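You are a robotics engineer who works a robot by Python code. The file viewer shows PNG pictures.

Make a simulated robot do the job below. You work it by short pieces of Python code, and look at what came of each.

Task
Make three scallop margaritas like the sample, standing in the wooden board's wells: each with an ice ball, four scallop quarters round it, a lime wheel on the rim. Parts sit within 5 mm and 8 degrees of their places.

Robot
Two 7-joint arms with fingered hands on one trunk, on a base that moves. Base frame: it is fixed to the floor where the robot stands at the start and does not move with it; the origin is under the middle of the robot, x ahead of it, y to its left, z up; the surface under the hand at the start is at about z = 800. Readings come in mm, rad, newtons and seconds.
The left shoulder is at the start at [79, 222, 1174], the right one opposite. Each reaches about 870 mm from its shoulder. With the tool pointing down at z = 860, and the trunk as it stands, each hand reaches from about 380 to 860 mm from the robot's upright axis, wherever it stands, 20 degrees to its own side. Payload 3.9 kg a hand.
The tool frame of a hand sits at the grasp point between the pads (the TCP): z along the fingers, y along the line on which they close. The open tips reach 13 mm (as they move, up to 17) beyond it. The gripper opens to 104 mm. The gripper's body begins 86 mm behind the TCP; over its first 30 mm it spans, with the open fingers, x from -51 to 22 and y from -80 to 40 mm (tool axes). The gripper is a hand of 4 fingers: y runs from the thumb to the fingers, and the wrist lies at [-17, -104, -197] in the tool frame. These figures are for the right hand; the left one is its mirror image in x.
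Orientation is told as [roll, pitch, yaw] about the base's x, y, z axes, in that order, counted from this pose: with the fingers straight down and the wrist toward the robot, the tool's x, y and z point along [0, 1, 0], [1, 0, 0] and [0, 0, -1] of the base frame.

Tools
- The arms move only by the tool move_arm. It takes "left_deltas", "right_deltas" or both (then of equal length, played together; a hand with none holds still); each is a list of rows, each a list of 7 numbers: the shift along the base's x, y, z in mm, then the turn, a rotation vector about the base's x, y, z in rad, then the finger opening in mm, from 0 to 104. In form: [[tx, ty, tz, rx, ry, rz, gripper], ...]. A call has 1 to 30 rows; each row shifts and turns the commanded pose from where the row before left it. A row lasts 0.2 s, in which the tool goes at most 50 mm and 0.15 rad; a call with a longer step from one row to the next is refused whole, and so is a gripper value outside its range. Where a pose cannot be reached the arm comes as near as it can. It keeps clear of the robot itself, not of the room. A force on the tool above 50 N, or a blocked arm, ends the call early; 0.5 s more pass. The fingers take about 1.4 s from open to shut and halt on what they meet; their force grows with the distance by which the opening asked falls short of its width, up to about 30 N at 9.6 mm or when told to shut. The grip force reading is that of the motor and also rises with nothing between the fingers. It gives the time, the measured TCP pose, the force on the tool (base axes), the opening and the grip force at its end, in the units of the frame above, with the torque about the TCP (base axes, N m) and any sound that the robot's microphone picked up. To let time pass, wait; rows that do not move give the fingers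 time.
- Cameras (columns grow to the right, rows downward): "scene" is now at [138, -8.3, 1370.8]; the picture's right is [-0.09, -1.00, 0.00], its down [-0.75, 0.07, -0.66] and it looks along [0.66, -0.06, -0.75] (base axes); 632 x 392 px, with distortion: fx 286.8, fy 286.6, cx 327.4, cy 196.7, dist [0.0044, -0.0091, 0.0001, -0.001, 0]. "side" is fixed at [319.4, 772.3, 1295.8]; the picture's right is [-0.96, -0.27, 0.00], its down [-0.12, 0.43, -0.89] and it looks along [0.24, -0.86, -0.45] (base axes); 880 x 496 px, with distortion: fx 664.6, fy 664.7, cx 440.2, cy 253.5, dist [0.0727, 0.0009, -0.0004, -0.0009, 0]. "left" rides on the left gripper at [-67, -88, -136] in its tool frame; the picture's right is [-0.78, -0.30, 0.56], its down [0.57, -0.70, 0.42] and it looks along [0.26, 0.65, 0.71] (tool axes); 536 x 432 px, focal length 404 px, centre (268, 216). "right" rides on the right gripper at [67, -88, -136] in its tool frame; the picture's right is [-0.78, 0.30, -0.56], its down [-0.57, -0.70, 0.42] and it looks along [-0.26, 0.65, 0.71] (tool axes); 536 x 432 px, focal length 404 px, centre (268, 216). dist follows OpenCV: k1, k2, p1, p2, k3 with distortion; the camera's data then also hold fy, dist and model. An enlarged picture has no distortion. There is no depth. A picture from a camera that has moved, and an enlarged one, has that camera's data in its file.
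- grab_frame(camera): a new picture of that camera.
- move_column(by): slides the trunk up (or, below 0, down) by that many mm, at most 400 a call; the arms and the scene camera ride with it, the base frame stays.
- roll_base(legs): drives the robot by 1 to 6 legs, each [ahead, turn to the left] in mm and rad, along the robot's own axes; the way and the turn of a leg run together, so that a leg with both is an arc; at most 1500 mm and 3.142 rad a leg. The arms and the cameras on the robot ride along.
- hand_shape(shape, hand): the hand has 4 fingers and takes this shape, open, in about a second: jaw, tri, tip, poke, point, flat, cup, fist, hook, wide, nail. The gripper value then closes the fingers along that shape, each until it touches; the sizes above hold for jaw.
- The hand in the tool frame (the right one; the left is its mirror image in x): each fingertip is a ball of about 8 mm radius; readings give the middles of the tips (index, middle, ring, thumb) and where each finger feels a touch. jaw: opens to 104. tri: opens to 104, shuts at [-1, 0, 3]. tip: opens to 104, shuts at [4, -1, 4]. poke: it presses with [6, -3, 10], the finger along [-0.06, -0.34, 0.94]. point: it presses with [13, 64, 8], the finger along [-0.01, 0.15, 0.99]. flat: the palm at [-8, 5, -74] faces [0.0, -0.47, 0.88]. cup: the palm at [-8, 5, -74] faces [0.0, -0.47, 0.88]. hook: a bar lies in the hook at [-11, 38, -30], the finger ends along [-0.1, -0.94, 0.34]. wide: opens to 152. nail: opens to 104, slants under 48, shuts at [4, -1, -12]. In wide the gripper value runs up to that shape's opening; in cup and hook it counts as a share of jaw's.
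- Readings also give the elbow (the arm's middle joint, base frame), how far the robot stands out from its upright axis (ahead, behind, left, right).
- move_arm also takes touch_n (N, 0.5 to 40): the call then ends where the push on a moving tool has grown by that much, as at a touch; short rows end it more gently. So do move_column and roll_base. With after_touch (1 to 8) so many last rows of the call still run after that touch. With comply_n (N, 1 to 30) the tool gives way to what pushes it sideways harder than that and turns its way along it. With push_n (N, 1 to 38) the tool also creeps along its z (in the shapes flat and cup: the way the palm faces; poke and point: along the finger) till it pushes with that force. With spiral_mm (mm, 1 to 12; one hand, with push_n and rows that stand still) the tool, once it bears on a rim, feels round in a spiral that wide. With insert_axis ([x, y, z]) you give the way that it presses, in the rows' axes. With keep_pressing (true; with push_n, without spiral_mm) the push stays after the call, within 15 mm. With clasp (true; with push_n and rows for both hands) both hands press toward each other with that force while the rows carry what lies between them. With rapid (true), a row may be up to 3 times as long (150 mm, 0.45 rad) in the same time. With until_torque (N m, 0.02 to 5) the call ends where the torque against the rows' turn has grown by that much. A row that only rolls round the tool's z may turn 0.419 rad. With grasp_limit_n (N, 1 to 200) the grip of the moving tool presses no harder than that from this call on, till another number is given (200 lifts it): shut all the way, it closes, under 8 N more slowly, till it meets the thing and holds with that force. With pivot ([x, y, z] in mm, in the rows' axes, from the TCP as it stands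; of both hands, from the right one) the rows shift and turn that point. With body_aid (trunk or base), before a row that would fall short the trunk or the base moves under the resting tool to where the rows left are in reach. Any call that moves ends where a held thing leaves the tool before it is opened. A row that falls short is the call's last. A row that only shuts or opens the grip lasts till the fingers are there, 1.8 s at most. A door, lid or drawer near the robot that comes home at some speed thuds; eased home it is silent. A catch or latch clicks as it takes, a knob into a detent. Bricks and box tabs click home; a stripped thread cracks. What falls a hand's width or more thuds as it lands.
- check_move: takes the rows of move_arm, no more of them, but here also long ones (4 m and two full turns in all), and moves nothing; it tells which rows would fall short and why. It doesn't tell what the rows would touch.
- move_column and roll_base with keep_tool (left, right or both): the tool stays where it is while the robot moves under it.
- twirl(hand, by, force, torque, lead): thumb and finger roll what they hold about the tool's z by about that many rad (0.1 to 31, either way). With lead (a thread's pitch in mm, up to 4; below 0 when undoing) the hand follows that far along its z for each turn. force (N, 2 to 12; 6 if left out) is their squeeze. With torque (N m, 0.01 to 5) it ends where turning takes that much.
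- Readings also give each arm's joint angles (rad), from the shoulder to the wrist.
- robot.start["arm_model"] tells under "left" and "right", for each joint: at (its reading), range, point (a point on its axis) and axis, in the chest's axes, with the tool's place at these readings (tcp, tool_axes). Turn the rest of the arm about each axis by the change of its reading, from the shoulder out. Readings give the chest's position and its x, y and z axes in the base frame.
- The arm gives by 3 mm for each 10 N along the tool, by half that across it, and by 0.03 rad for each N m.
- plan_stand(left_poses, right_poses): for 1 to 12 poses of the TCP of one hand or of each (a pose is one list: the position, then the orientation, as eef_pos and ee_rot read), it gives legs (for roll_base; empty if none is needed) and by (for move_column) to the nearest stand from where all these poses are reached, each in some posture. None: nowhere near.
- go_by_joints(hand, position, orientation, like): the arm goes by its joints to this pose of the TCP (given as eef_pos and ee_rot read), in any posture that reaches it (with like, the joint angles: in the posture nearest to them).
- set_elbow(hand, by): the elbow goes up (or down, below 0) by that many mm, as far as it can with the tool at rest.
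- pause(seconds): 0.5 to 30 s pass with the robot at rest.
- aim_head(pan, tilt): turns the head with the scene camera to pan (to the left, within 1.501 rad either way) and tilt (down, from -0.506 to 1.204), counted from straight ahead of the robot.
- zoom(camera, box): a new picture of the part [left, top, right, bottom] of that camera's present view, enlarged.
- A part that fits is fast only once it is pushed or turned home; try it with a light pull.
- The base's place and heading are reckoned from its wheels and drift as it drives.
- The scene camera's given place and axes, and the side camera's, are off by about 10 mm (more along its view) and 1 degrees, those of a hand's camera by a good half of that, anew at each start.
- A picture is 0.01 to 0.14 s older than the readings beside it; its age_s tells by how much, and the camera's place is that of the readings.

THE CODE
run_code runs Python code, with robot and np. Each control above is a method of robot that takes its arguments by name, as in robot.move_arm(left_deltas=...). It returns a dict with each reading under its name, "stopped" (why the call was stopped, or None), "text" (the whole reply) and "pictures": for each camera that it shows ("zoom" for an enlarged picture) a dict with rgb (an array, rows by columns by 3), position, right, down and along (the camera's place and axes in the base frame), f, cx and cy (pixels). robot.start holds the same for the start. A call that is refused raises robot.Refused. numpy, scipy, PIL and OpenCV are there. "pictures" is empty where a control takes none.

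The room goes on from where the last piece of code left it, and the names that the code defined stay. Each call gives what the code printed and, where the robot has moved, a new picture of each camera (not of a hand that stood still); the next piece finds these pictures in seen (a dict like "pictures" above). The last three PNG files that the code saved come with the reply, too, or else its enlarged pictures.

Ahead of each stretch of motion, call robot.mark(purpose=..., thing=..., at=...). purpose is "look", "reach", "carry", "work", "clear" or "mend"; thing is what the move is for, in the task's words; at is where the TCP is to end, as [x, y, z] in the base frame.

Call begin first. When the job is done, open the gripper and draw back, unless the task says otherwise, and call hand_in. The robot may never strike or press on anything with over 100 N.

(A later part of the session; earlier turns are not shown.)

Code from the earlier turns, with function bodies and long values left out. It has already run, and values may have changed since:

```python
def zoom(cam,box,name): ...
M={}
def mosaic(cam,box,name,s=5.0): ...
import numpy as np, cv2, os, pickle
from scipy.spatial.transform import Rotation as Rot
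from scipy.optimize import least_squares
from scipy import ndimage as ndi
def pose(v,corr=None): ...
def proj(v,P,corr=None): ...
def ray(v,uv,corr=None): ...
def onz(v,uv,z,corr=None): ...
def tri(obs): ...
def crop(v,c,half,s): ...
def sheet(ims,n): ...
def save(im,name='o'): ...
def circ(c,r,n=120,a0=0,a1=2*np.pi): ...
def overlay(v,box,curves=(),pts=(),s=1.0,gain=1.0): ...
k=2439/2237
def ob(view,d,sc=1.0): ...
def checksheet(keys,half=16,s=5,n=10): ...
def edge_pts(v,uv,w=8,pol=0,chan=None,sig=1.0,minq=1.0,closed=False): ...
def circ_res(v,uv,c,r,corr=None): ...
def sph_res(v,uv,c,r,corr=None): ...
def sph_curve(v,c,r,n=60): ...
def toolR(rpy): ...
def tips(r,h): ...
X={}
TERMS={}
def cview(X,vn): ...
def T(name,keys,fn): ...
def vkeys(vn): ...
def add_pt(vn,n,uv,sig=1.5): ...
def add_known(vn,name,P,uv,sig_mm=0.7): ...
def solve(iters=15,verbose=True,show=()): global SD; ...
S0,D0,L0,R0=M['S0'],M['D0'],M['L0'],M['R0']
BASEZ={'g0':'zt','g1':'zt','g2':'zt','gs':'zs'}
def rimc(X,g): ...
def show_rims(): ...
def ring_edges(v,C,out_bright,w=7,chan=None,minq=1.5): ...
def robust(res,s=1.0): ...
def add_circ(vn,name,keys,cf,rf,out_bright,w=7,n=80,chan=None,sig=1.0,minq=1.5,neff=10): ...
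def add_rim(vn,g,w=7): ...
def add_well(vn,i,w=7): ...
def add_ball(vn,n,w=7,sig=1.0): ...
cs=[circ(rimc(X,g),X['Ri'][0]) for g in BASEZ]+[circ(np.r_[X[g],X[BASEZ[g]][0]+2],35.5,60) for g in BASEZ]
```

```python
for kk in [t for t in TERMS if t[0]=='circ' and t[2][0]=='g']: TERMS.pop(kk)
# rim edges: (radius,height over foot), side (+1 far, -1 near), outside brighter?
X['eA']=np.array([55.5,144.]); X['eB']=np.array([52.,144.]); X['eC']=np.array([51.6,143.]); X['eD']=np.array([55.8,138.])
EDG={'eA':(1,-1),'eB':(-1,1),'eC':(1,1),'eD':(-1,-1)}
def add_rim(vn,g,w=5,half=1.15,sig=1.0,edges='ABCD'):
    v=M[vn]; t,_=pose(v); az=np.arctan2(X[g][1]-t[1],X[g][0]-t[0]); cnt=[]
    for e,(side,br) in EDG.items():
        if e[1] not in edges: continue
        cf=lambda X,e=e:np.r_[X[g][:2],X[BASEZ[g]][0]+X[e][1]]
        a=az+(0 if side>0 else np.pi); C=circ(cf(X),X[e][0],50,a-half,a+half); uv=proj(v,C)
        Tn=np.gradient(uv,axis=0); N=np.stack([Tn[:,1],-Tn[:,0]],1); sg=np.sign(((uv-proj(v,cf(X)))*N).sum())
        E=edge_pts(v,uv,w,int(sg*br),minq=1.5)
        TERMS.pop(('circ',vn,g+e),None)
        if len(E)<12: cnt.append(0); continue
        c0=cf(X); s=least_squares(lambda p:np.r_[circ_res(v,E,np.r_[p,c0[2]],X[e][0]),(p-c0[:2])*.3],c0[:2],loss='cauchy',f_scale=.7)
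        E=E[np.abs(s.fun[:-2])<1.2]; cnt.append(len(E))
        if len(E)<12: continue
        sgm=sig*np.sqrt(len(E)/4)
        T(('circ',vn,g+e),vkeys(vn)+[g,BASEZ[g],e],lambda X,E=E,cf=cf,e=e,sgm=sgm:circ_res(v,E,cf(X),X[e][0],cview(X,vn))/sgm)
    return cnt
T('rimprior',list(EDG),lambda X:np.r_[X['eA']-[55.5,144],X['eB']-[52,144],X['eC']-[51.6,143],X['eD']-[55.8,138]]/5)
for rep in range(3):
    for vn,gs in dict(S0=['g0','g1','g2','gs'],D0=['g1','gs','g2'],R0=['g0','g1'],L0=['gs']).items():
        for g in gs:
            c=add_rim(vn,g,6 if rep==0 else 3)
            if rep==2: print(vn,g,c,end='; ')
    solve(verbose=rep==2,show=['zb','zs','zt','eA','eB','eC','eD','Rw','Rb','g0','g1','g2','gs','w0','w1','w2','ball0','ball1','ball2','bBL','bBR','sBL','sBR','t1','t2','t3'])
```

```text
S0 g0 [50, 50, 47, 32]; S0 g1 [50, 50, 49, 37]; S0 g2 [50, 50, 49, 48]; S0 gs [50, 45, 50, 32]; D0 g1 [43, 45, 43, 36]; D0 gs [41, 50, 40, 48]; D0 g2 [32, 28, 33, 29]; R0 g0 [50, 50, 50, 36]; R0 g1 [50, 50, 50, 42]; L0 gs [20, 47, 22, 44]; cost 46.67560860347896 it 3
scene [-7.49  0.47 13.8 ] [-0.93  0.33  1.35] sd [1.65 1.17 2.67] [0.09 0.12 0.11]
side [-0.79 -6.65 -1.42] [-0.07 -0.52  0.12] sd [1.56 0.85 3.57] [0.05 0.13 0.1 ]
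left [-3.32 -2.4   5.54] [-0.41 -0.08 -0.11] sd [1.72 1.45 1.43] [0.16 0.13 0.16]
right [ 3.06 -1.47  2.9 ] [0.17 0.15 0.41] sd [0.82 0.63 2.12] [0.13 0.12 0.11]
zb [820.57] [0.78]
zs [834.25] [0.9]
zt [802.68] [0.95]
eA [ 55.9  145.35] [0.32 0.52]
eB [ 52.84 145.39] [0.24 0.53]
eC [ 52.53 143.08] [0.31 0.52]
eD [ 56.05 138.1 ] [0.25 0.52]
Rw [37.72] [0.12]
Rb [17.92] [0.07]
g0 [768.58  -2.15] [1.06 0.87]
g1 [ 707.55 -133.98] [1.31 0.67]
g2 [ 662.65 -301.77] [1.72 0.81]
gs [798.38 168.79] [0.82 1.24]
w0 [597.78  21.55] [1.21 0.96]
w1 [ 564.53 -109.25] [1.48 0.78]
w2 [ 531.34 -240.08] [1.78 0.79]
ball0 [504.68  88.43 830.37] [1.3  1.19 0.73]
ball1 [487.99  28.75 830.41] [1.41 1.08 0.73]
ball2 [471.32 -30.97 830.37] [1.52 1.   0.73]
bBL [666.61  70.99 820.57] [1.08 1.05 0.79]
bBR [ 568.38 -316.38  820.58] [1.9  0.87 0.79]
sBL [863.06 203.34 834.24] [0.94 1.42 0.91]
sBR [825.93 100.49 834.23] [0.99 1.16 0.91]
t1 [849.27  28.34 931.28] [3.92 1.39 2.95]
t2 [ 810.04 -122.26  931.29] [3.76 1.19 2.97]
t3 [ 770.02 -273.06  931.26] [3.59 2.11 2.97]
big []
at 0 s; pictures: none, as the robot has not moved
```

```python
ax=X['w0']-X['w2']; ax/=np.linalg.norm(ax); Vv=np.r_[ax,0]; Uu=np.array([ax[1],-ax[0],0]); print('U',Uu,np.degrees(np.arctan2(Uu[1],Uu[0])))
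def uv_(P): P=np.asarray(P,float); d=P[...,:2]-X['w0']; return np.stack([d@Uu[:2],d@Vv[:2]],-1)
print('wall',uv_(onz(S0,[(858,441),(1474,495),(1800,522)],X['zt'][0])),uv_(onz(R0,[(1040,1138)],X['zt'][0])),uv_([X['t1'],X['t2'],X['t3']]))
for n in ['g0','g1','g2','gs','ball0','ball1','ball2','sFL','sFR','sBL']: print(n,uv_(X[n]))
sc_S=[(600,727),(567,785),(529,858),(485,747),(447,815),(388,711),(306,789),(333,887),(217,918),(278,1001),(396,984),(482,1062)]
sc_L=[(903,782),(950,906),(1010,1066),(742,922),(786,1064),(532,937),(511,1118),(695,1269),(562,1398),(787,1513),(992,1406),None]
sc_D=[(983,1110),(1074,1153),(1189,1200),(927,1220),(1036,1270),(760,1300),None,(1082,1394),None,(1268,1463),(1323,1348),(1511,1283)]
SC=[]
for a,b,c in zip(sc_S,sc_L,sc_D):
    o=[(S0,a)]+([(L0,b)] if b else [])+([(D0,np.array(c)*k)] if c else [])
    P=tri(o); SC.append(P); print(P,uv_(P),[np.abs(proj(v,P)-uv).max().round(1) for v,uv in o])
def seg_sc(v,P,half_mm=22):
    c=proj(v,P); t,_=pose(v); h=int(half_mm*v['f']/np.linalg.norm(P-t)*1.15)
    x0,y0=max(int(c[0])-h,0),max(int(c[1])-h,0); im=v['rgb'][y0:int(c[1])+h,x0:int(c[0])+h].astype(np.float32)
    im=cv2.GaussianBlur(im,(0,0),0.8); s=(im[...,0]-im[...,2])
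    cy,cx=int(c[1])-y0,int(c[0])-x0
    inn=np.median(s[cy-8:cy+8,cx-8:cx+8]); out=np.percentile(s,25)
    m=s>out+(inn-out)*0.5
    m=ndi.binary_opening(ndi.binary_fill_holes(ndi.binary_closing(m,iterations=2)),iterations=3); lab,_=ndi.label(m); m=lab==lab[cy,cx]
    cs,_=cv2.findContours(m.astype(np.uint8),cv2.RETR_EXTERNAL,cv2.CHAIN_APPROX_NONE)
    return max(cs,key=len)[:,0,:].astype(float)+[x0,y0]
CT={}; ims=[]
for i,P in enumerate(SC):
    for vn,lst in (('S0',sc_S),('L0',sc_L),('D0',sc_D)):
        if lst[i] is None: continue
        v=M[vn]; CT[(vn,i)]=C=seg_sc(v,P); c=proj(v,P); h=70 if vn!='S0' else 50
        im=overlay(v,(c[0]-h,c[1]-h,c[0]+h,c[1]+h),[C[::5]],s=80/h); cv2.putText(im,vn+' %d'%i,(2,12),0,0.45,(0,255,255),1); ims.append(im)
save(sheet(ims,11))
```

```text
U [ 0.97 -0.25  0.  ] -14.24870831370017
wall [[ 232.56   65.7 ]
 [ 228.69 -242.84]
 [ 227.91 -397.32]] [[ 230.32 -241.31]] [[ 242.07   68.49]
 [ 241.13  -87.14]
 [ 239.45 -243.15]]
g0 [171.37  19.07]
g1 [ 144.67 -123.73]
g2 [ 142.45 -297.4 ]
gs [158.18 192.09]
ball0 [-106.7    41.91]
ball1 [-108.19  -20.04]
ball2 [-109.64  -82.03]
sFL [113.95 251.26]
sFR [103.09 142.77]
sBL [212.37 241.49]
[648.96 143.48 815.23] [ 19.59 130.77] [np.float64(2.1), np.float64(4.0), np.float64(0.4)]
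[617.3  154.93 815.37] [-13.92 134.08] [np.float64(1.4), np.float64(3.7), np.float64(1.2)]
[579.87 167.51 816.24] [-53.29 137.06] [np.float64(0.4), np.float64(2.4), np.float64(2.0)]
[642.42 191.45 814.6 ] [  1.45 175.66] [np.float64(1.0), np.float64(3.5), np.float64(2.0)]
[606.75 203.32 814.79] [-36.05 178.39] [np.float64(1.2), np.float64(2.6), np.float64(1.5)]
[667.87 234.32 816.12] [ 15.56 223.47] [np.float64(1.3), np.float64(1.8), np.float64(0.7)]
[629.39 263.25 814.31] [-28.86 242.04] [np.float64(0.7), np.float64(1.5)]
[576.57 244.98 814.61] [-75.55 211.34] [np.float64(1.9), np.float64(3.2), np.float64(2.7)]
[565.41 286.3  815.79] [-96.54 248.64] [np.float64(0.1), np.float64(0.1)]
[524.87 256.76 815.29] [-128.56  210.03] [np.float64(1.9), np.float64(2.6), np.float64(3.3)]
[526.22 212.73 814.86] [-116.42  167.69] [np.float64(0.8), np.float64(6.0), np.float64(3.6)]
[488.89 177.16 814.94] [-143.85  124.02] [np.float64(1.2), np.float64(1.5)]
at 0 s; pictures: o.png
```

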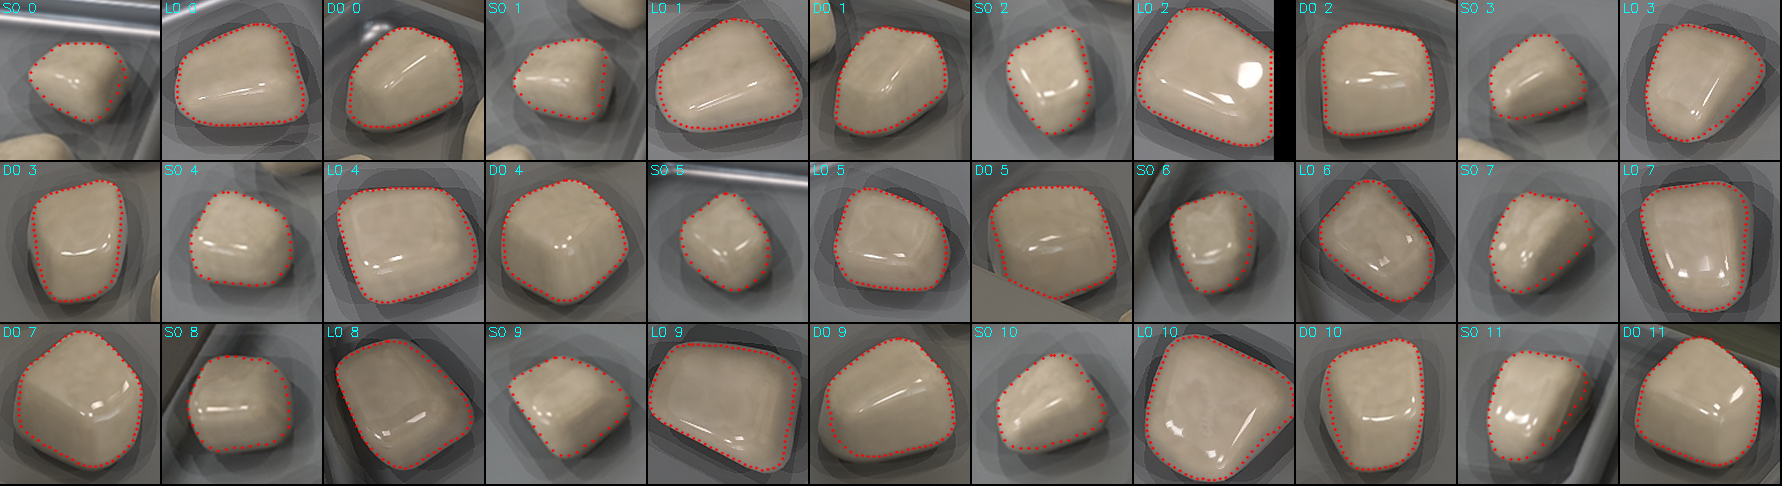

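```python
def refine_ct(v,C,w=4):
    H=cv2.convexHull(C.astype(np.float32))[:,0,:].astype(float); H=np.vstack([H,H[:1]])
    s=np.r_[0,np.cumsum(np.linalg.norm(np.diff(H,axis=0),axis=1))]; q=np.linspace(0,s[-1],90,endpoint=False)
    uv=np.stack([ndi.gaussian_filter1d(np.interp(q,s,H[:,j]),1,mode='wrap') for j in (0,1)],1)
    E=ring_edges(v,uv,-1,w,chan=[1.4,0,-0.9],minq=0.8)
    return E
def support(v,C,n=40):
    a=np.linspace(0,2*np.pi,n,endpoint=False); N=np.stack([np.cos(a),np.sin(a)],1)
    d=(C@N.T); h=np.sort(d,0)[-2]
    ok=np.ones(n,bool); P=C[np.argmax(d,0)]; Hh,Ww=v['rgb'].shape[:2]
    ok&=(P[:,0]>6)&(P[:,0]<Ww-8)&(P[:,1]>6)&(P[:,1]<Hh-8)
    # image line n.uv=h -> camera plane
    L=np.stack([N[:,0]*v['f'],N[:,1]*v['f'],N[:,0]*v['cx']+N[:,1]*v['cy']-h],1); L/=np.linalg.norm(L,axis=1,keepdims=True)
    return L[ok]
def sc_verts(V,p):
    c,s=np.cos(p[3]),np.sin(p[3]); return V@np.array([[c,s,0],[-s,c,0],[0,0,1]])+p[:3]
def sc_res(v,L,V,rho,p,corr=None):
    t,R=pose(v,corr); return ((sc_verts(V,p)-t)@R@L.T).max(0)+rho
SUP={kk:support(M[kk[0]],refine_ct(M[kk[0]],C)) for kk,C in CT.items() if kk not in [('D0',5),('L0',2)]}
def mkV(q): # half length, half width wide end, half width narrow end, half height wide, half height narrow
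    a,w1,w2,h1,h2=q[:5]
    return np.array([[-a,sy*w1,z] for sy in (-1,1) for z in (-h1,h1)]+[[a,sy*w2,z] for sy in (-1,1) for z in (-h1,h2)],float)
def fit_one(obs,V,rho,P0,yaws,zfix=None):
    best=[]
    for y in yaws:
        f=lambda p:np.concatenate([sc_res(v,L,V,rho,p) for v,L in obs]+([[(p[2]-zfix)*3]] if zfix else []))
        s=least_squares(f,np.r_[P0[:3],y],loss='soft_l1',f_scale=.3); best.append((s.cost,s.x))
    best.sort(key=lambda b:b[0]); return best
V=mkV([6.5,6,3,4,4]); rho=4.
for rep in range(3):
    PS=[]
    for i in range(12):
        b=fit_one([(M[vn],L) for (vn,j),L in SUP.items() if j==i],V,rho,SC[i],np.arange(0,6.28,.52)); PS.append(b[0][1])
        if rep==2:
            alt=[c for c,x in b if abs((x[3]-b[0][1][3]+np.pi)%(2*np.pi)-np.pi)>.5]
            print(i,b[0][1][:3],np.degrees(b[0][1][3]).round(1),round(b[0][0],1),np.round(alt[:1],1))
    def f(x):
        V=x[:24].reshape(8,3); P=x[25:].reshape(12,4)
        return np.concatenate([sc_res(M[vn],L,V,x[24],P[j]) for (vn,j),L in SUP.items()]+[(V-mkV([6.5,6,3,4,4])).ravel()*.15])
    s=least_squares(f,np.r_[V.ravel(),rho,np.ravel(PS)],loss='soft_l1',f_scale=.3,max_nfev=30)
    V=s.x[:24].reshape(8,3); rho=s.x[24]; PS=s.x[25:].reshape(12,4); print(rep,s.cost,np.std(s.fun),rho)
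print(V)
```

```text
0 30.960299850434257 0.33222464543995683 5.294021809912158
1 30.956132360622053 0.3323987402268811 5.298815000877194
0 [649.77 144.21 815.49] 64.2 1.8 [30.4]
1 [618.  155.9 815.6] 78.9 1.9 [31.]
2 [579.96 167.34 815.72] 199.6 1.5 [22.5]
3 [641.93 192.57 815.45] 119.8 1.7 [28.6]
4 [606.39 203.05 815.35] 247.6 1.9 [18.7]
5 [667.73 234.32 815.71] 218.0 0.8 [13.1]
6 [628.52 262.75 815.17] 193.4 1.0 [19.4]
7 [575.87 245.44 815.67] 153.9 5.9 [28.4]
8 [567.06 286.43 815.5 ] 3.5 1.4 [9.9]
9 [526.2  256.85 815.58] 43.8 8.5 [27.8]
10 [525.62 213.83 815.49] 117.9 2.1 [26.5]
11 [488.34 178.27 815.73] 158.9 2.1 [18.8]
2 30.9561323599758 0.33239875793131324 5.298817046702037
[[-5.85 -5.16 -3.28]
 [-5.37 -4.15  2.92]
 [-6.46  4.92 -2.48]
 [-5.55  4.77  4.45]
 [ 6.29 -2.72 -4.03]
 [ 4.57 -2.68  1.08]
 [ 6.54  1.37 -2.83]
 [ 5.44  3.56  3.25]]
at 0 s; pictures: none, as the robot has not moved
```

```python
SV,SRHO=V.copy(),rho; TRAY=PS.copy()
sm=[((466,221),(218,167),(231,665)),((569,238),(395,63),(391,597)),((525,297),(437,197),(505,645)),((418,287),(245,296),(346,711))]
SM=[]
for a,b,c in sm:
    o=[(S0,a),(L0,b),(D0,np.array(c)*k)]; P=tri(o); SM.append(P); d=P[:2]-X['gs']
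    print(P,'r',np.hypot(*d).round(1),'az',np.degrees(np.arctan2(d[1],d[0])).round(1),'h',(P[2]-X['zs'][0]).round(1),[np.abs(proj(v,P)-uv).max().round(1) for v,uv in o])
def sc_curve(v,p,n=48):
    W=sc_verts(SV,p); uv=proj(v,W); t,_=pose(v)
    pts=np.vstack([proj(v,sph_curve(v,w,SRHO,24)) for w in W]); H=cv2.convexHull(pts.astype(np.float32))[:,0,:].astype(float); H=np.vstack([H,H[:1]])
    s=np.r_[0,np.cumsum(np.linalg.norm(np.diff(H,axis=0),axis=1))]; q=np.linspace(0,s[-1],n,endpoint=False)
    return np.stack([np.interp(q,s,H[:,j]) for j in (0,1)],1)
def sc_pt_res(v,E,p,corr=None):
    # signed distance (mm) of rays through E from the rounded hull
    t,R=pose(v,corr); W=(sc_verts(SV,p)-t)@R; c=W.mean(0); e=c/np.linalg.norm(c); a=np.cross(e,[0,1.,0]); a/=np.linalg.norm(a); b=np.cross(e,a); D=np.linalg.norm(c)
    d=np.stack([(E[:,0]-v['cx'])/v['f'],(E[:,1]-v['cy'])/v['f'],np.ones(len(E))],1)
    q=np.stack([d@a,d@b],1)/(d@e)[:,None]*D; w=np.stack([W@a,W@b],1)/(W@e)[:,None]*D
    th=np.linspace(0,2*np.pi,180,endpoint=False); N=np.stack([np.cos(th),np.sin(th)],1)
    return (q@N.T-(w@N.T).max(0)).max(1)-SRHO
ims=[]
for i,P in enumerate(SM):
    for vn in ('S0','L0','D0'):
        v=M[vn]; c=np.round(proj(v,P)); h={'S0':50,'L0':80,'D0':80}[vn]
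        im=overlay(v,(c[0]-h,c[1]-h,c[0]+h,c[1]+h),[],s=160/h,gain=1.2); cv2.putText(im,'%s %d c=%d,%d'%(vn,i,c[0],c[1]),(2,12),0,0.45,(0,255,255),1); ims.append(im)
save(sheet(ims,6))
```

```text
[829.39 183.57 947.88] r 34.4 az 25.5 h 113.6 [np.float64(0.3), np.float64(0.6), np.float64(0.7)]
[812.33 138.18 948.23] r 33.6 az -65.5 h 114.0 [np.float64(3.1), np.float64(5.0), np.float64(0.2)]
[768.33 152.99 946.92] r 33.9 az -152.3 h 112.7 [np.float64(3.2), np.float64(3.9), np.float64(1.0)]
[784.06 198.5  946.99] r 33.0 az 115.7 h 112.7 [np.float64(0.7), np.float64(3.1), np.float64(4.3)]
at 0 s; pictures: o.png
```

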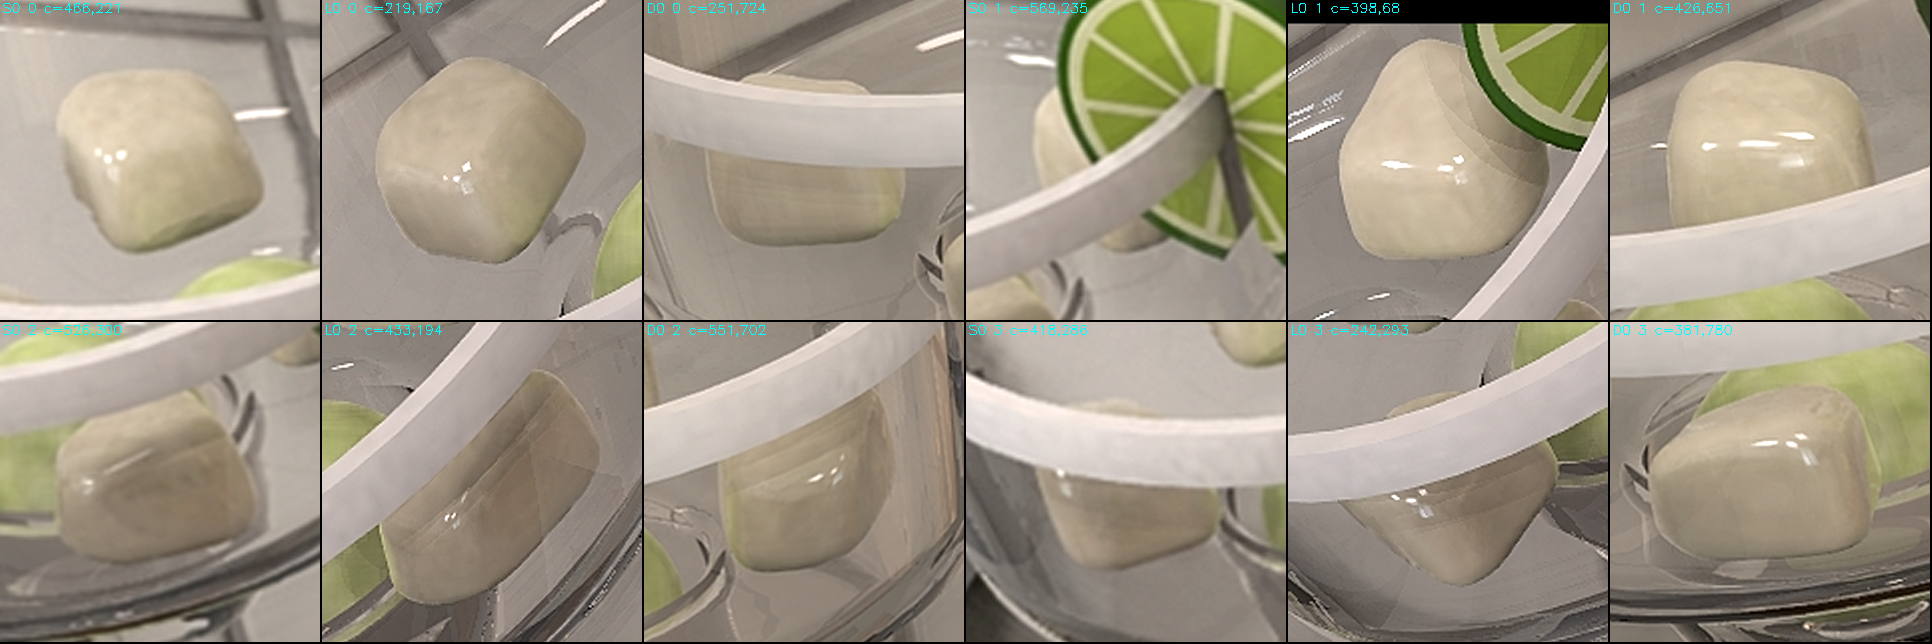

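```python
tr={(0,0):[(60,110),(72,80),(100,71),(150,70),(195,72),(215,85),(238,125),(260,175),(262,200),(245,214),(190,237),(140,253),(115,243),(98,220),(65,160)],
(0,1):[(376,165),(382,130),(410,98),(445,68),(475,57),(505,63),(550,95),(580,125),(585,145),(570,180),(545,225),(525,250),(497,263),(455,257),(415,242),(390,212)],
(0,2):[(750,73),(800,76),(855,83),(706,160),(714,205),(728,235),(755,245),(820,244),(870,238),(897,222),(904,185)],
(0,4):[(1425,39),(1395,50),(1372,90),(1345,140),(1339,170),(1345,215),(1355,245),(1380,258),(1430,259),(1480,255),(1510,240),(1535,212),(1548,175),(1460,48)],
(0,5):[(1672,205),(1668,150),(1676,100),(1695,70),(1730,61),(1790,69),(1835,80),(1857,105),(1870,150)],
(1,0):[(57,470),(65,440),(58,520),(75,550),(115,563),(170,555),(230,542),(250,520),(250,490),(230,445),(205,402),(185,390)],
(1,1):[(383,540),(392,580),(405,600),(435,604),(470,590),(510,558),(570,505),(598,465),(597,440),(575,400),(555,375),(535,370)],
(1,2):[(720,470),(722,520),(735,558),(765,571),(820,566),(850,550),(880,510),(893,465),(888,420),(872,392)],
(1,3):[(1040,480),(1055,530),(1072,560),(1105,571),(1160,558),(1205,542),(1219,518),(1213,490),(1080,405),(1115,398),(1150,408)],
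(1,4):[(1345,508),(1385,540),(1430,572),(1460,585),(1485,573),(1520,530),(1550,485),(1555,460),(1545,442),(1400,405),(1430,394)],
(1,5):[(1652,480),(1665,440),(1700,415),(1760,396),(1810,387),(1845,395),(1865,420),(1872,470),(1870,520),(1850,547),(1790,556),(1720,558),(1680,547),(1657,520)]}
SO={i:[] for i in range(4)}
for (r_,c_),pts in tr.items():
    n=r_*6+c_; i=n//3; vn=('S0','L0','D0')[n%3]; v=M[vn]; c=np.round(proj(v,SM[i])); s=160/{'S0':50,'L0':80,'D0':80}[vn]
    SO[i].append((v,(np.array(pts,float)-[c_*322+160,r_*322+160])/s+c))
SMP=[]
for i in range(4):
    out=[]
    for y in np.arange(0,6.28,.4):
        nv=len(SO[i])
        def f(p): return np.concatenate([sc_pt_res(v,E+p[4+2*j:6+2*j],p[:4]) for j,(v,E) in enumerate(SO[i])]+[p[4:]*.15])
        s=least_squares(f,np.r_[SM[i],y,np.zeros(2*nv)],loss='soft_l1',f_scale=.3); out.append((s.cost,s.x))
    out.sort(key=lambda b:b[0]); p=out[0][1]; SMP.append(p[:4]); d=p[:2]-X['gs']; az=np.degrees(np.arctan2(d[1],d[0]))
    seen_=[]
    for c,x in out:
        a=(np.degrees(x[3])-az+180)%360-180
        if all(abs(a-b)>5 for _,b in seen_): seen_.append((round(c,2),round(a,1)))
    print(i,'r',np.hypot(*d).round(1),'az',az.round(1),'h',(p[2]-X['zs'][0]).round(1),'cost, heading-az',[(float(a),float(b)) for a,b in seen_[:4]])
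ims=[]
for i,P in enumerate(SM):
    for vn in ('S0','L0','D0'):
        v=M[vn]; c=np.round(proj(v,P)); h={'S0':50,'L0':80,'D0':80}[vn]
        ims.append(overlay(v,(c[0]-h,c[1]-h,c[0]+h,c[1]+h),[sc_curve(v,SMP[i])],s=120/h,gain=1.2))
save(sheet(ims,6))
```

```text
0 r 32.9 az 26.2 h 114.8 cost, heading-az [(1.88, -92.0), (10.01, -166.4), (10.61, -176.8), (10.8, 178.8)]
1 r 33.0 az -66.1 h 115.2 cost, heading-az [(0.89, -88.9), (4.1, 23.0), (4.17, -8.4), (5.35, -38.9)]
2 r 34.0 az -154.7 h 113.9 cost, heading-az [(1.49, -92.1), (6.4, 29.1), (6.79, 57.3), (7.7, 86.8)]
3 r 33.8 az 115.2 h 114.1 cost, heading-az [(1.14, -92.4), (6.64, 171.1), (8.35, 88.2), (8.38, 127.6)]
at 0 s; pictures: o.png
```

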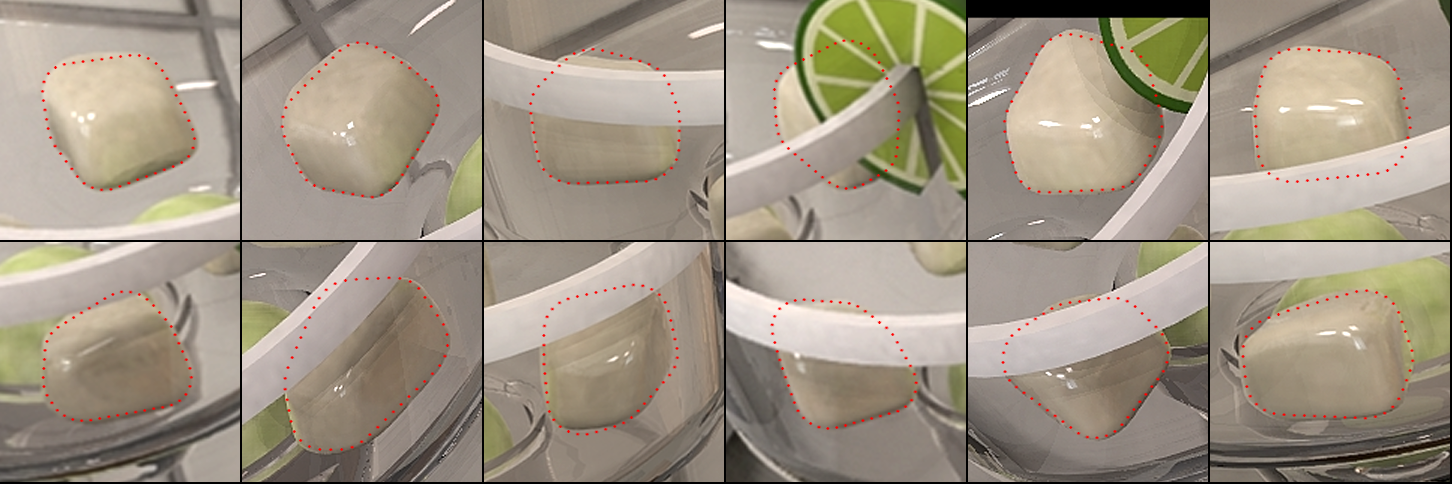

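```python
def wheel(c,yaw,r,off,n=60,tilt=0):
    nrm=np.array([np.cos(yaw)*np.cos(tilt),np.sin(yaw)*np.cos(tilt),np.sin(tilt)]); a=np.array([-np.sin(yaw),np.cos(yaw),0]); b=np.cross(nrm,a); th=np.linspace(0,2*np.pi,n,endpoint=False)
    return np.asarray(c)+off*nrm+r*(np.cos(th)[:,None]*a+np.sin(th)[:,None]*b)
def seg_green(v,c,h):
    x0,y0=max(int(c[0])-h,0),max(int(c[1])-h,0); im=cv2.GaussianBlur(v['rgb'][y0:int(c[1])+h,x0:int(c[0])+h].astype(np.float32),(0,0),.7)
    return im,(x0,y0)
def pith_pts(v,c,yaw,off,r=19.8):
    C=wheel(c,yaw,r,off,90); return ring_edges(v,C,-1,4,chan=[.5,.5,.5],minq=4)
def wheel_res(v,E,c,yaw,r,off,tilt=0,corr=None):
    nrm=np.array([np.cos(yaw)*np.cos(tilt),np.sin(yaw)*np.cos(tilt),np.sin(tilt)]); t,d=ray(v,E,corr); c0=np.asarray(c)+off*nrm
    P=t+d*(((c0-t)@nrm)/(d@nrm))[:,None]; q=P-c0; q/=np.linalg.norm(q,axis=1,keepdims=True)
    a=proj(v,c0+r*q,corr); Tn=proj(v,c0+r*(q+1e-3*np.cross(nrm,q)),corr)-a; Tn/=np.linalg.norm(Tn,axis=1,keepdims=True)
    return (E-a)[:,0]*Tn[:,1]-(E-a)[:,1]*Tn[:,0]
Lf=[tri([(S0,a),(D0,np.array(b)*k)]) for a,b in [((1225,1034),(1847,733)),((1398,1057),(1925,660)),((1573,1080),(1997,594)),((599,223),(533,491))]]
for P in Lf: print(P,uv_(P))
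yU=np.arctan2(Uu[1],Uu[0]); ims=[]
LM=[]
for i,P in enumerate(Lf):
    yaw=yU if i<3 else np.radians(-20); p=np.r_[P+3.5*np.array([np.cos(yaw),np.sin(yaw),0]),yaw,19.8]
    for rep in range(3):
        Es=[(v,pith_pts(v,p[:3],p[3],-3.5,p[4])) for v in (S0,D0)]
        s=least_squares(lambda p:np.concatenate([wheel_res(v,E,p[:3],p[3],p[4],-3.5) for v,E in Es]),p,loss='cauchy',f_scale=.7); p=s.x
    print(i,p[:3],uv_(p[:3]),np.degrees(p[3]).round(1),p[4].round(2),[len(E) for v,E in Es],np.median(np.abs(s.fun)).round(2)); LM.append(p)
    for v in (S0,D0):
        c=np.round(proj(v,p[:3])); h=80 if v is S0 else 100
        ims.append(overlay(v,(c[0]-h,c[1]-h,c[0]+h,c[1]+h),[wheel(p[:3],p[3],p[4],-3.5),wheel(p[:3],p[3],22,-3.5),wheel(p[:3],p[3],22,3.5)],s=200/h,gain=1.3))
save(sheet(ims,4))
d=LM[3][:2]-X['gs']; print('sample lime r',np.hypot(*d),'az',np.degrees(np.arctan2(d[1],d[0])),'h',LM[3][2]-X['zs'][0])
e=X['sBR']-X['sFR']; print('block yaw',np.degrees(np.arctan2(e[1],e[0])))
P=tri([(S0,(334,229)),(L0,(2,338))]); print('counter corner',P,uv_(P))
print('sample ball',tri([(S0,(498,284)),(L0,(341,222)),(D0,np.array((383,700))*k)])-np.r_[X['gs'],X['zs']])
```

```text
[452.44 -89.37 839.81] [-113.57 -143.28]
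[ 436.25 -147.19  839.85] [-115.03 -203.31]
[ 419.94 -204.24  840.12] [-116.8  -262.61]
[777.18 117.74 974.52] [150.2  137.39]
0 [455.38 -89.86 840.04] [-110.6  -143.03] -15.7 19.31 [87, 72] 0.22
1 [ 439.23 -147.64  840.07] [-112.04 -203.  ] -15.8 19.31 [86, 71] 0.23
2 [ 423.1  -205.43  840.08] [-113.44 -262.99] -15.8 19.28 [84, 71] 0.24
3 [780.08 117.34 974.8 ] [153.11 137.72] -20.2 19.28 [82, 86] 0.25
sample lime r 54.602632837615324 az -109.5778804534129 h 140.5496721923297
block yaw -20.09764742290692
counter corner [880.42 257.58 917.19] [215.85 298.34]
sample ball [ -1.88   0.69 101.46]
at 0 s; pictures: o.png
```

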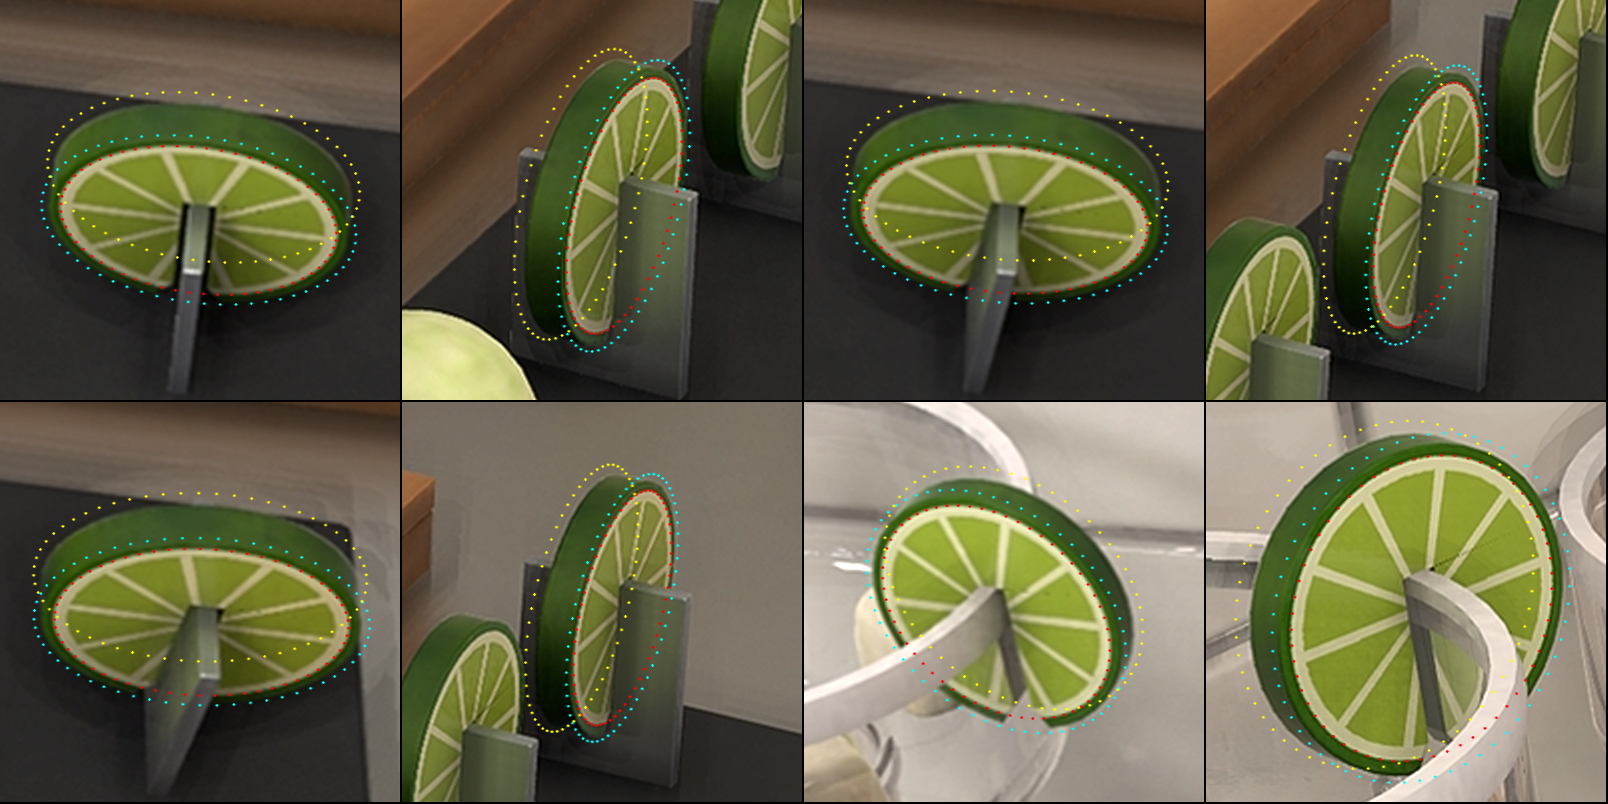

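```python
for n in ['t1','t2','t3']: print(n,proj(D0,X[n])/k,proj(L0,X[n]))
t0=X['t1']+(X['t1']-X['t2']); print(proj(D0,t0)/k,proj(S0,t0),proj(L0,t0)); t00=t0+(X['t1']-X['t2']); print(proj(D0,t00)/k,proj(S0,t00),proj(L0,t00))
t4=X['t3']+(X['t3']-X['t2']); print(proj(D0,t4)/k,proj(S0,t4))
for nm,o in dict(a=[(S0,(187,156)),(D0,np.array((73,678))*k)],b=[(S0,(1898,281)),(D0,np.array((1126,198))*k)]).items():
    P=tri(o); print(nm,P,uv_(P),[(proj(v,P)-uv).round(1) for v,uv in o])
lib3=r'''
AM=robot.start['arm_model']
def fk(h,q):
    m=AM[h]; R=np.eye(3); t=np.zeros(3); pts=[]; axs=[]
    for i in range(7):
        p=R@np.array(m['point'][i])+t; a=R@np.array(m['axis'][i]); a/=np.linalg.norm(a); pts.append(p); axs.append(a)
        Ri=Rot.from_rotvec(a*(q[i]-m['at'][i])).as_matrix(); R=Ri@R; t=Ri@(t-p)+p
    return R@np.array(m['tcp'])+t, R@np.array(m['tool_axes']).T, np.array(pts), np.array(axs)
def ik(h,P,Rt,q0,chest=np.array([0,0,1171.4]),w=0.02):
    rg=np.array(AM[h]['range'])
    def f(q):
        p,R,_,_=fk(h,q); return np.r_[(p+chest-P)/10,Rot.from_matrix(R@Rt.T).as_rotvec()*20,(q-q0)*w]
    s=least_squares(f,np.clip(q0,rg[:,0]+.06,rg[:,1]-.06),bounds=(rg[:,0]+.05,rg[:,1]-.05))
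    return s.x,np.linalg.norm(s.fun[:3])*10,np.linalg.norm(s.fun[3:6])/20
def Ry(yaw,lean=0,leandir=0):
    """fingers down, yaw in deg; top of the hand leans by lean deg toward azimuth leandir"""
    a=np.radians(leandir); ax=np.array([-np.sin(a),np.cos(a),0])
    return Rot.from_rotvec(ax*np.radians(lean)).as_matrix()@toolR([0,0,np.radians(yaw)])
'''
open('lib3.py','w').write(lib3); exec(lib3)
def scan(h,P,yaws):
    q=np.array(AM[h]['at']); rg=np.array(AM[h]['range'])
    for sgn in (1,-1):
        q=np.array(AM[h]['at'])
        for y in [y for y in yaws if y*sgn>=0][::sgn]:
            q,e,er=ik(h,np.array(P,float),Ry(y),q); el=fk(h,q)[2][3]+[0,0,1171.4]
            print(h,y,'err',e.round(0),round(er,2),'q',q,'elbow',el.round(0),'margin',np.min(np.minimum(q-rg[:,0],rg[:,1]-q)).round(2))
scan('left',[590,210,820],list(range(-160,101,20)))
```

```text
t1 [504.65 483.23] [ 731.98 -250.76]
t2 [846.63 326.31] [1505.11 -754.52]
t3 [1121.04  201.49] [ 2669.78 -1510.21]
[ 62.24 686.23] [499.84 181.47] [178.77 109.7 ]
[-532.48  959.11] [184.34 159.58] [-236.68  380.4 ]
[1344.68   99.75] [1897.41  280.51]
a [796.48 273.81 998.38] [130.49 293.41] [array([ 2.5, 15.1]), array([-15.7, -23.7])]
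b [ 870.57 -523.2   837.49] [ 398.47 -460.84] [array([  1.5, -16.1]), array([10.5, 15.8])]
left 0 err 0.0 0.0 q [ 0.29  0.66 -0.52  1.89  0.31 -1.25  0.72] elbow [180. 383. 953.] margin 0.63
left 20 err 0.0 0.0 q [ 0.31  0.54 -0.54  1.84  0.09 -1.45  1.03] elbow [188. 353. 938.] margin 0.56
left 40 err 0.0 0.0 q [ 0.37  0.42 -0.56  1.74 -0.07 -1.65  1.3 ] elbow [205. 319. 930.] margin 0.36
left 60 err 0.0 0.0 q [ 0.44  0.31 -0.54  1.6  -0.16 -1.83  1.55] elbow [226. 283. 930.] margin 0.17
left 80 err 0.0 0.0 q [ 0.51  0.1  -0.38  1.39 -0.36 -1.96  1.71] elbow [240. 224. 932.] margin 0.05
left 100 err 0.0 0.0 q [ 0.63 -0.2   0.01  1.13 -0.75 -1.96  1.83] elbow [256. 145. 955.] margin 0.05
left 0 err 0.0 0.0 q [ 0.29  0.66 -0.52  1.89  0.31 -1.25  0.72] elbow [180. 383. 953.] margin 0.63
left -20 err 0.0 0.0 q [ 0.31  0.76 -0.49  1.88  0.61 -1.11  0.35] elbow [181. 406. 972.] margin 0.63
left -40 err 0.0 0.0 q [ 0.36  0.81 -0.46  1.82  0.96 -1.07 -0.1 ] elbow [193. 416. 989.] margin 0.7
left -60 err 0.0 0.0 q [ 0.45  0.8  -0.44  1.69  1.25 -1.17 -0.56] elbow [215. 411. 999.] margin 0.82
left -80 err 0.0 0.0 q [ 0.56  0.76 -0.44  1.52  1.44 -1.35 -0.96] elbow [ 245.  396. 1009.] margin 0.66
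left -100 err 0.0 0.0 q [ 0.7   0.7  -0.49  1.32  1.54 -1.55 -1.31] elbow [ 278.  375. 1024.] margin 0.46
left -120 err 0.0 0.0 q [ 0.84  0.63 -0.56  1.12  1.57 -1.74 -1.65] elbow [ 309.  347. 1042.] margin 0.27
left -140 err 0.0 0.0 q [ 0.97  0.55 -0.66  0.94  1.54 -1.89 -1.98] elbow [ 334.  315. 1060.] margin 0.12
left -160 err 0.0 0.0 q [ 1.09  0.51 -0.87  0.81  1.57 -1.96 -2.31] elbow [ 352.  289. 1082.] margin 0.05
at 0 s; pictures: none, as the robot has not moved
```

```python
X['t0']=t0.copy()
add_pt('S0','t0',(500,180),2); add_pt('D0','t0',np.array((73,678))*k,3); add_pt('D0','t3',np.array((1126,198))*k,3); add_pt('L0','t0',(183,108),4)
T('flattile',['t0','t1','t2','t3'],lambda X:np.r_[np.array([X[n][2]-X['t1'][2] for n in ['t0','t2','t3']])/.5,(X['t0']-2*X['t1']+X['t2'])[:2]/1,(X['t1']-2*X['t2']+X['t3'])[:2]/1])
solve(show=['zt','t0','t1','t2','t3','g0'])
print(uv_([X['t%d'%i] for i in range(4)]))
def rawview(p,cam):
    v=dict(p); v['cam']=cam
    if 'dist' in p:
        K=np.array([[p['f'],0,p['cx']],[0,p['fy'],p['cy']],[0,0,1]]); K2=np.array([[p['f'],0,p['cx']],[0,p['f'],p['cy']],[0,0,1]])
        v['rgb']=cv2.undistort(p['rgb'],K,np.array(p['dist']),None,K2)
    return v
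s0=rawview(robot.start['pictures']['scene'],'scene'); d0=rawview(robot.start['pictures']['side'],'side')
print('counter corner',tri([(S0,(334,229)),(L0,(2,338)),(d0,(66,313))]))
for z in (900,917): print(z,'counter',uv_(onz(s0,[(205,108),(70,324),(0,310)],z)),uv_(onz(d0,[(66,313),(480,495)],z)))
P=tri([(s0,(152,135)),(d0,(71,341))]); print('hob',P,uv_(P))
mosaic('scene',[0,60,220,392],'S0b',2); save(M['S0b']['rgb'],'a')
```

```text
cost 48.15804311958863 it 3
scene [-7.51  0.47 13.83] [-0.93  0.33  1.35] sd [1.65 1.17 2.67] [0.09 0.12 0.11]
side [-0.76 -6.65 -1.41] [-0.07 -0.52  0.11] sd [1.56 0.85 3.57] [0.05 0.13 0.1 ]
left [-3.33 -2.36  5.58] [-0.4  -0.08 -0.11] sd [1.71 1.45 1.43] [0.16 0.13 0.16]
right [ 3.08 -1.47  2.94] [0.17 0.15 0.41] sd [0.82 0.63 2.12] [0.13 0.12 0.11]
zt [802.67] [0.94]
t0 [885.46 177.88 933.46] [1.25 1.42 1.06]
t1 [846.38  27.91 933.45] [1.36 1.08 1.08]
t2 [ 807.14 -121.92  933.51] [1.58 0.94 1.16]
t3 [ 767.69 -271.77  933.39] [1.86 1.19 1.12]
g0 [768.59  -2.17] [1.06 0.87]
big []
[[ 240.32  222.34]
 [ 239.36   67.37]
 [ 238.2   -87.51]
 [ 236.86 -242.46]]
counter corner [908.75 264.06 900.5 ]
900 counter [[ 242.49  318.03]
 [-349.63  283.52]
 [-344.94  410.5 ]] [[ 246.8   311.11]
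 [-288.51  316.07]]
917 counter [[ 217.61  301.36]
 [-352.63  268.12]
 [-348.11  390.41]] [[ 217.23  325.77]
 [-295.46  330.52]]
hob [782.02 369.32 937.19] [ 92.95 382.43]
S0b (661, 636, 3) 2 560.35 655.0 271.0
at 0 s; pictures: a.png
```

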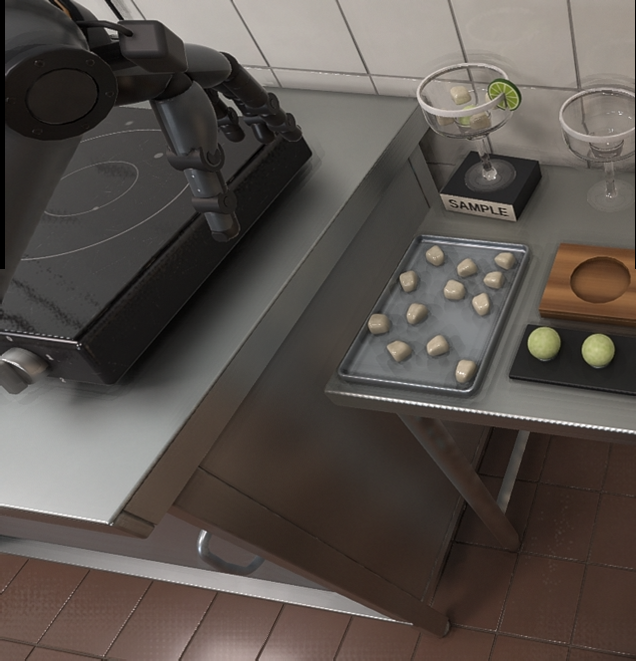

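```python
def W(u,v,z): return np.r_[X['w0']+u*Uu[:2]+v*Vv[:2],z]
robot.mark(purpose='reach',thing='glass',at=[float(X['g2'][0]),float(X['g2'][1]),935.])
r=robot.hand_shape(shape='wide',hand='right')
robot.mark(purpose='reach',thing='ice ball',at=[float(a) for a in X['ball2']])
r=robot.hand_shape(shape='tip',hand='left'); print(r['text']); LAST=r
mosaic('side',[250,30,450,260],'D1',4); save(M['D1']['rgb'],'a')
mosaic('scene',[0,40,160,200],'S1',4); save(M['S1']['rgb'],'b')
```

```text
t: 1.8
left_eef_pos: [535.9, 282.2, 1067.0]
left_ee_rot: [-0.001, 0.0, 0.001]
left_force: [0.7, 0.5, -0.2]
left_wrist_torque: [-0.03, 0.02, 0.03]
left_grip_width: 98.2
left_grip_force: 0.1
left_shape: tip
left_fingertips: [[-11.7, 58.1, 3.1], [11.1, -3.4, -40.9], [29.5, -7.5, -48.8], [-0.4, -59.6, 0.9]]
left_joint angles: [0.445, 0.908, -0.038, 2.243, 0.836, -1.784, 0.653]
left_elbow: [209.5, 438.4, 1030.7]
right_eef_pos: [543.2, -134.3, 1124.7]
right_ee_rot: [0.001, 0.001, 0.001]
right_force: [-0.1, -0.4, 0.0]
right_wrist_torque: [0.0, -0.02, 0.02]
right_grip_width: 151.9
right_grip_force: 0.0
right_shape: wide
right_fingertips: [[15.2, 82.9, -13.8], [-11.2, 83.8, -13.9], [-36.8, 82.8, -17.1], [0.0, -83.8, -14.3]]
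right_joint angles: [1.143, 1.11, -0.548, 1.883, -1.998, 1.672, -2.304]
right_elbow: [292.0, -429.5, 1179.1]
trunk travel left (down, up): [-625.0, 315.0]
robot x, y, heading: [-0.7, 0.5, 0.001]
stands out: [641.0, 235.0, 519.0, 507.0]
chest position: [-0.3, -0.3, 1171.4]
chest axes: [[1.0, 0.0, -0.0001], [0.0, 1.0, 0.0], [0.0001, 0.0, 1.0]]
head pan, tilt: [-0.093, 0.852]
D1 (920, 883, 3) 3 2677.5 802.0 894.0
S1 (635, 645, 3) 4 1117.0 1294.0 621.0
at 2 s; pictures: scene, right, left, side, a.png, b.png
```

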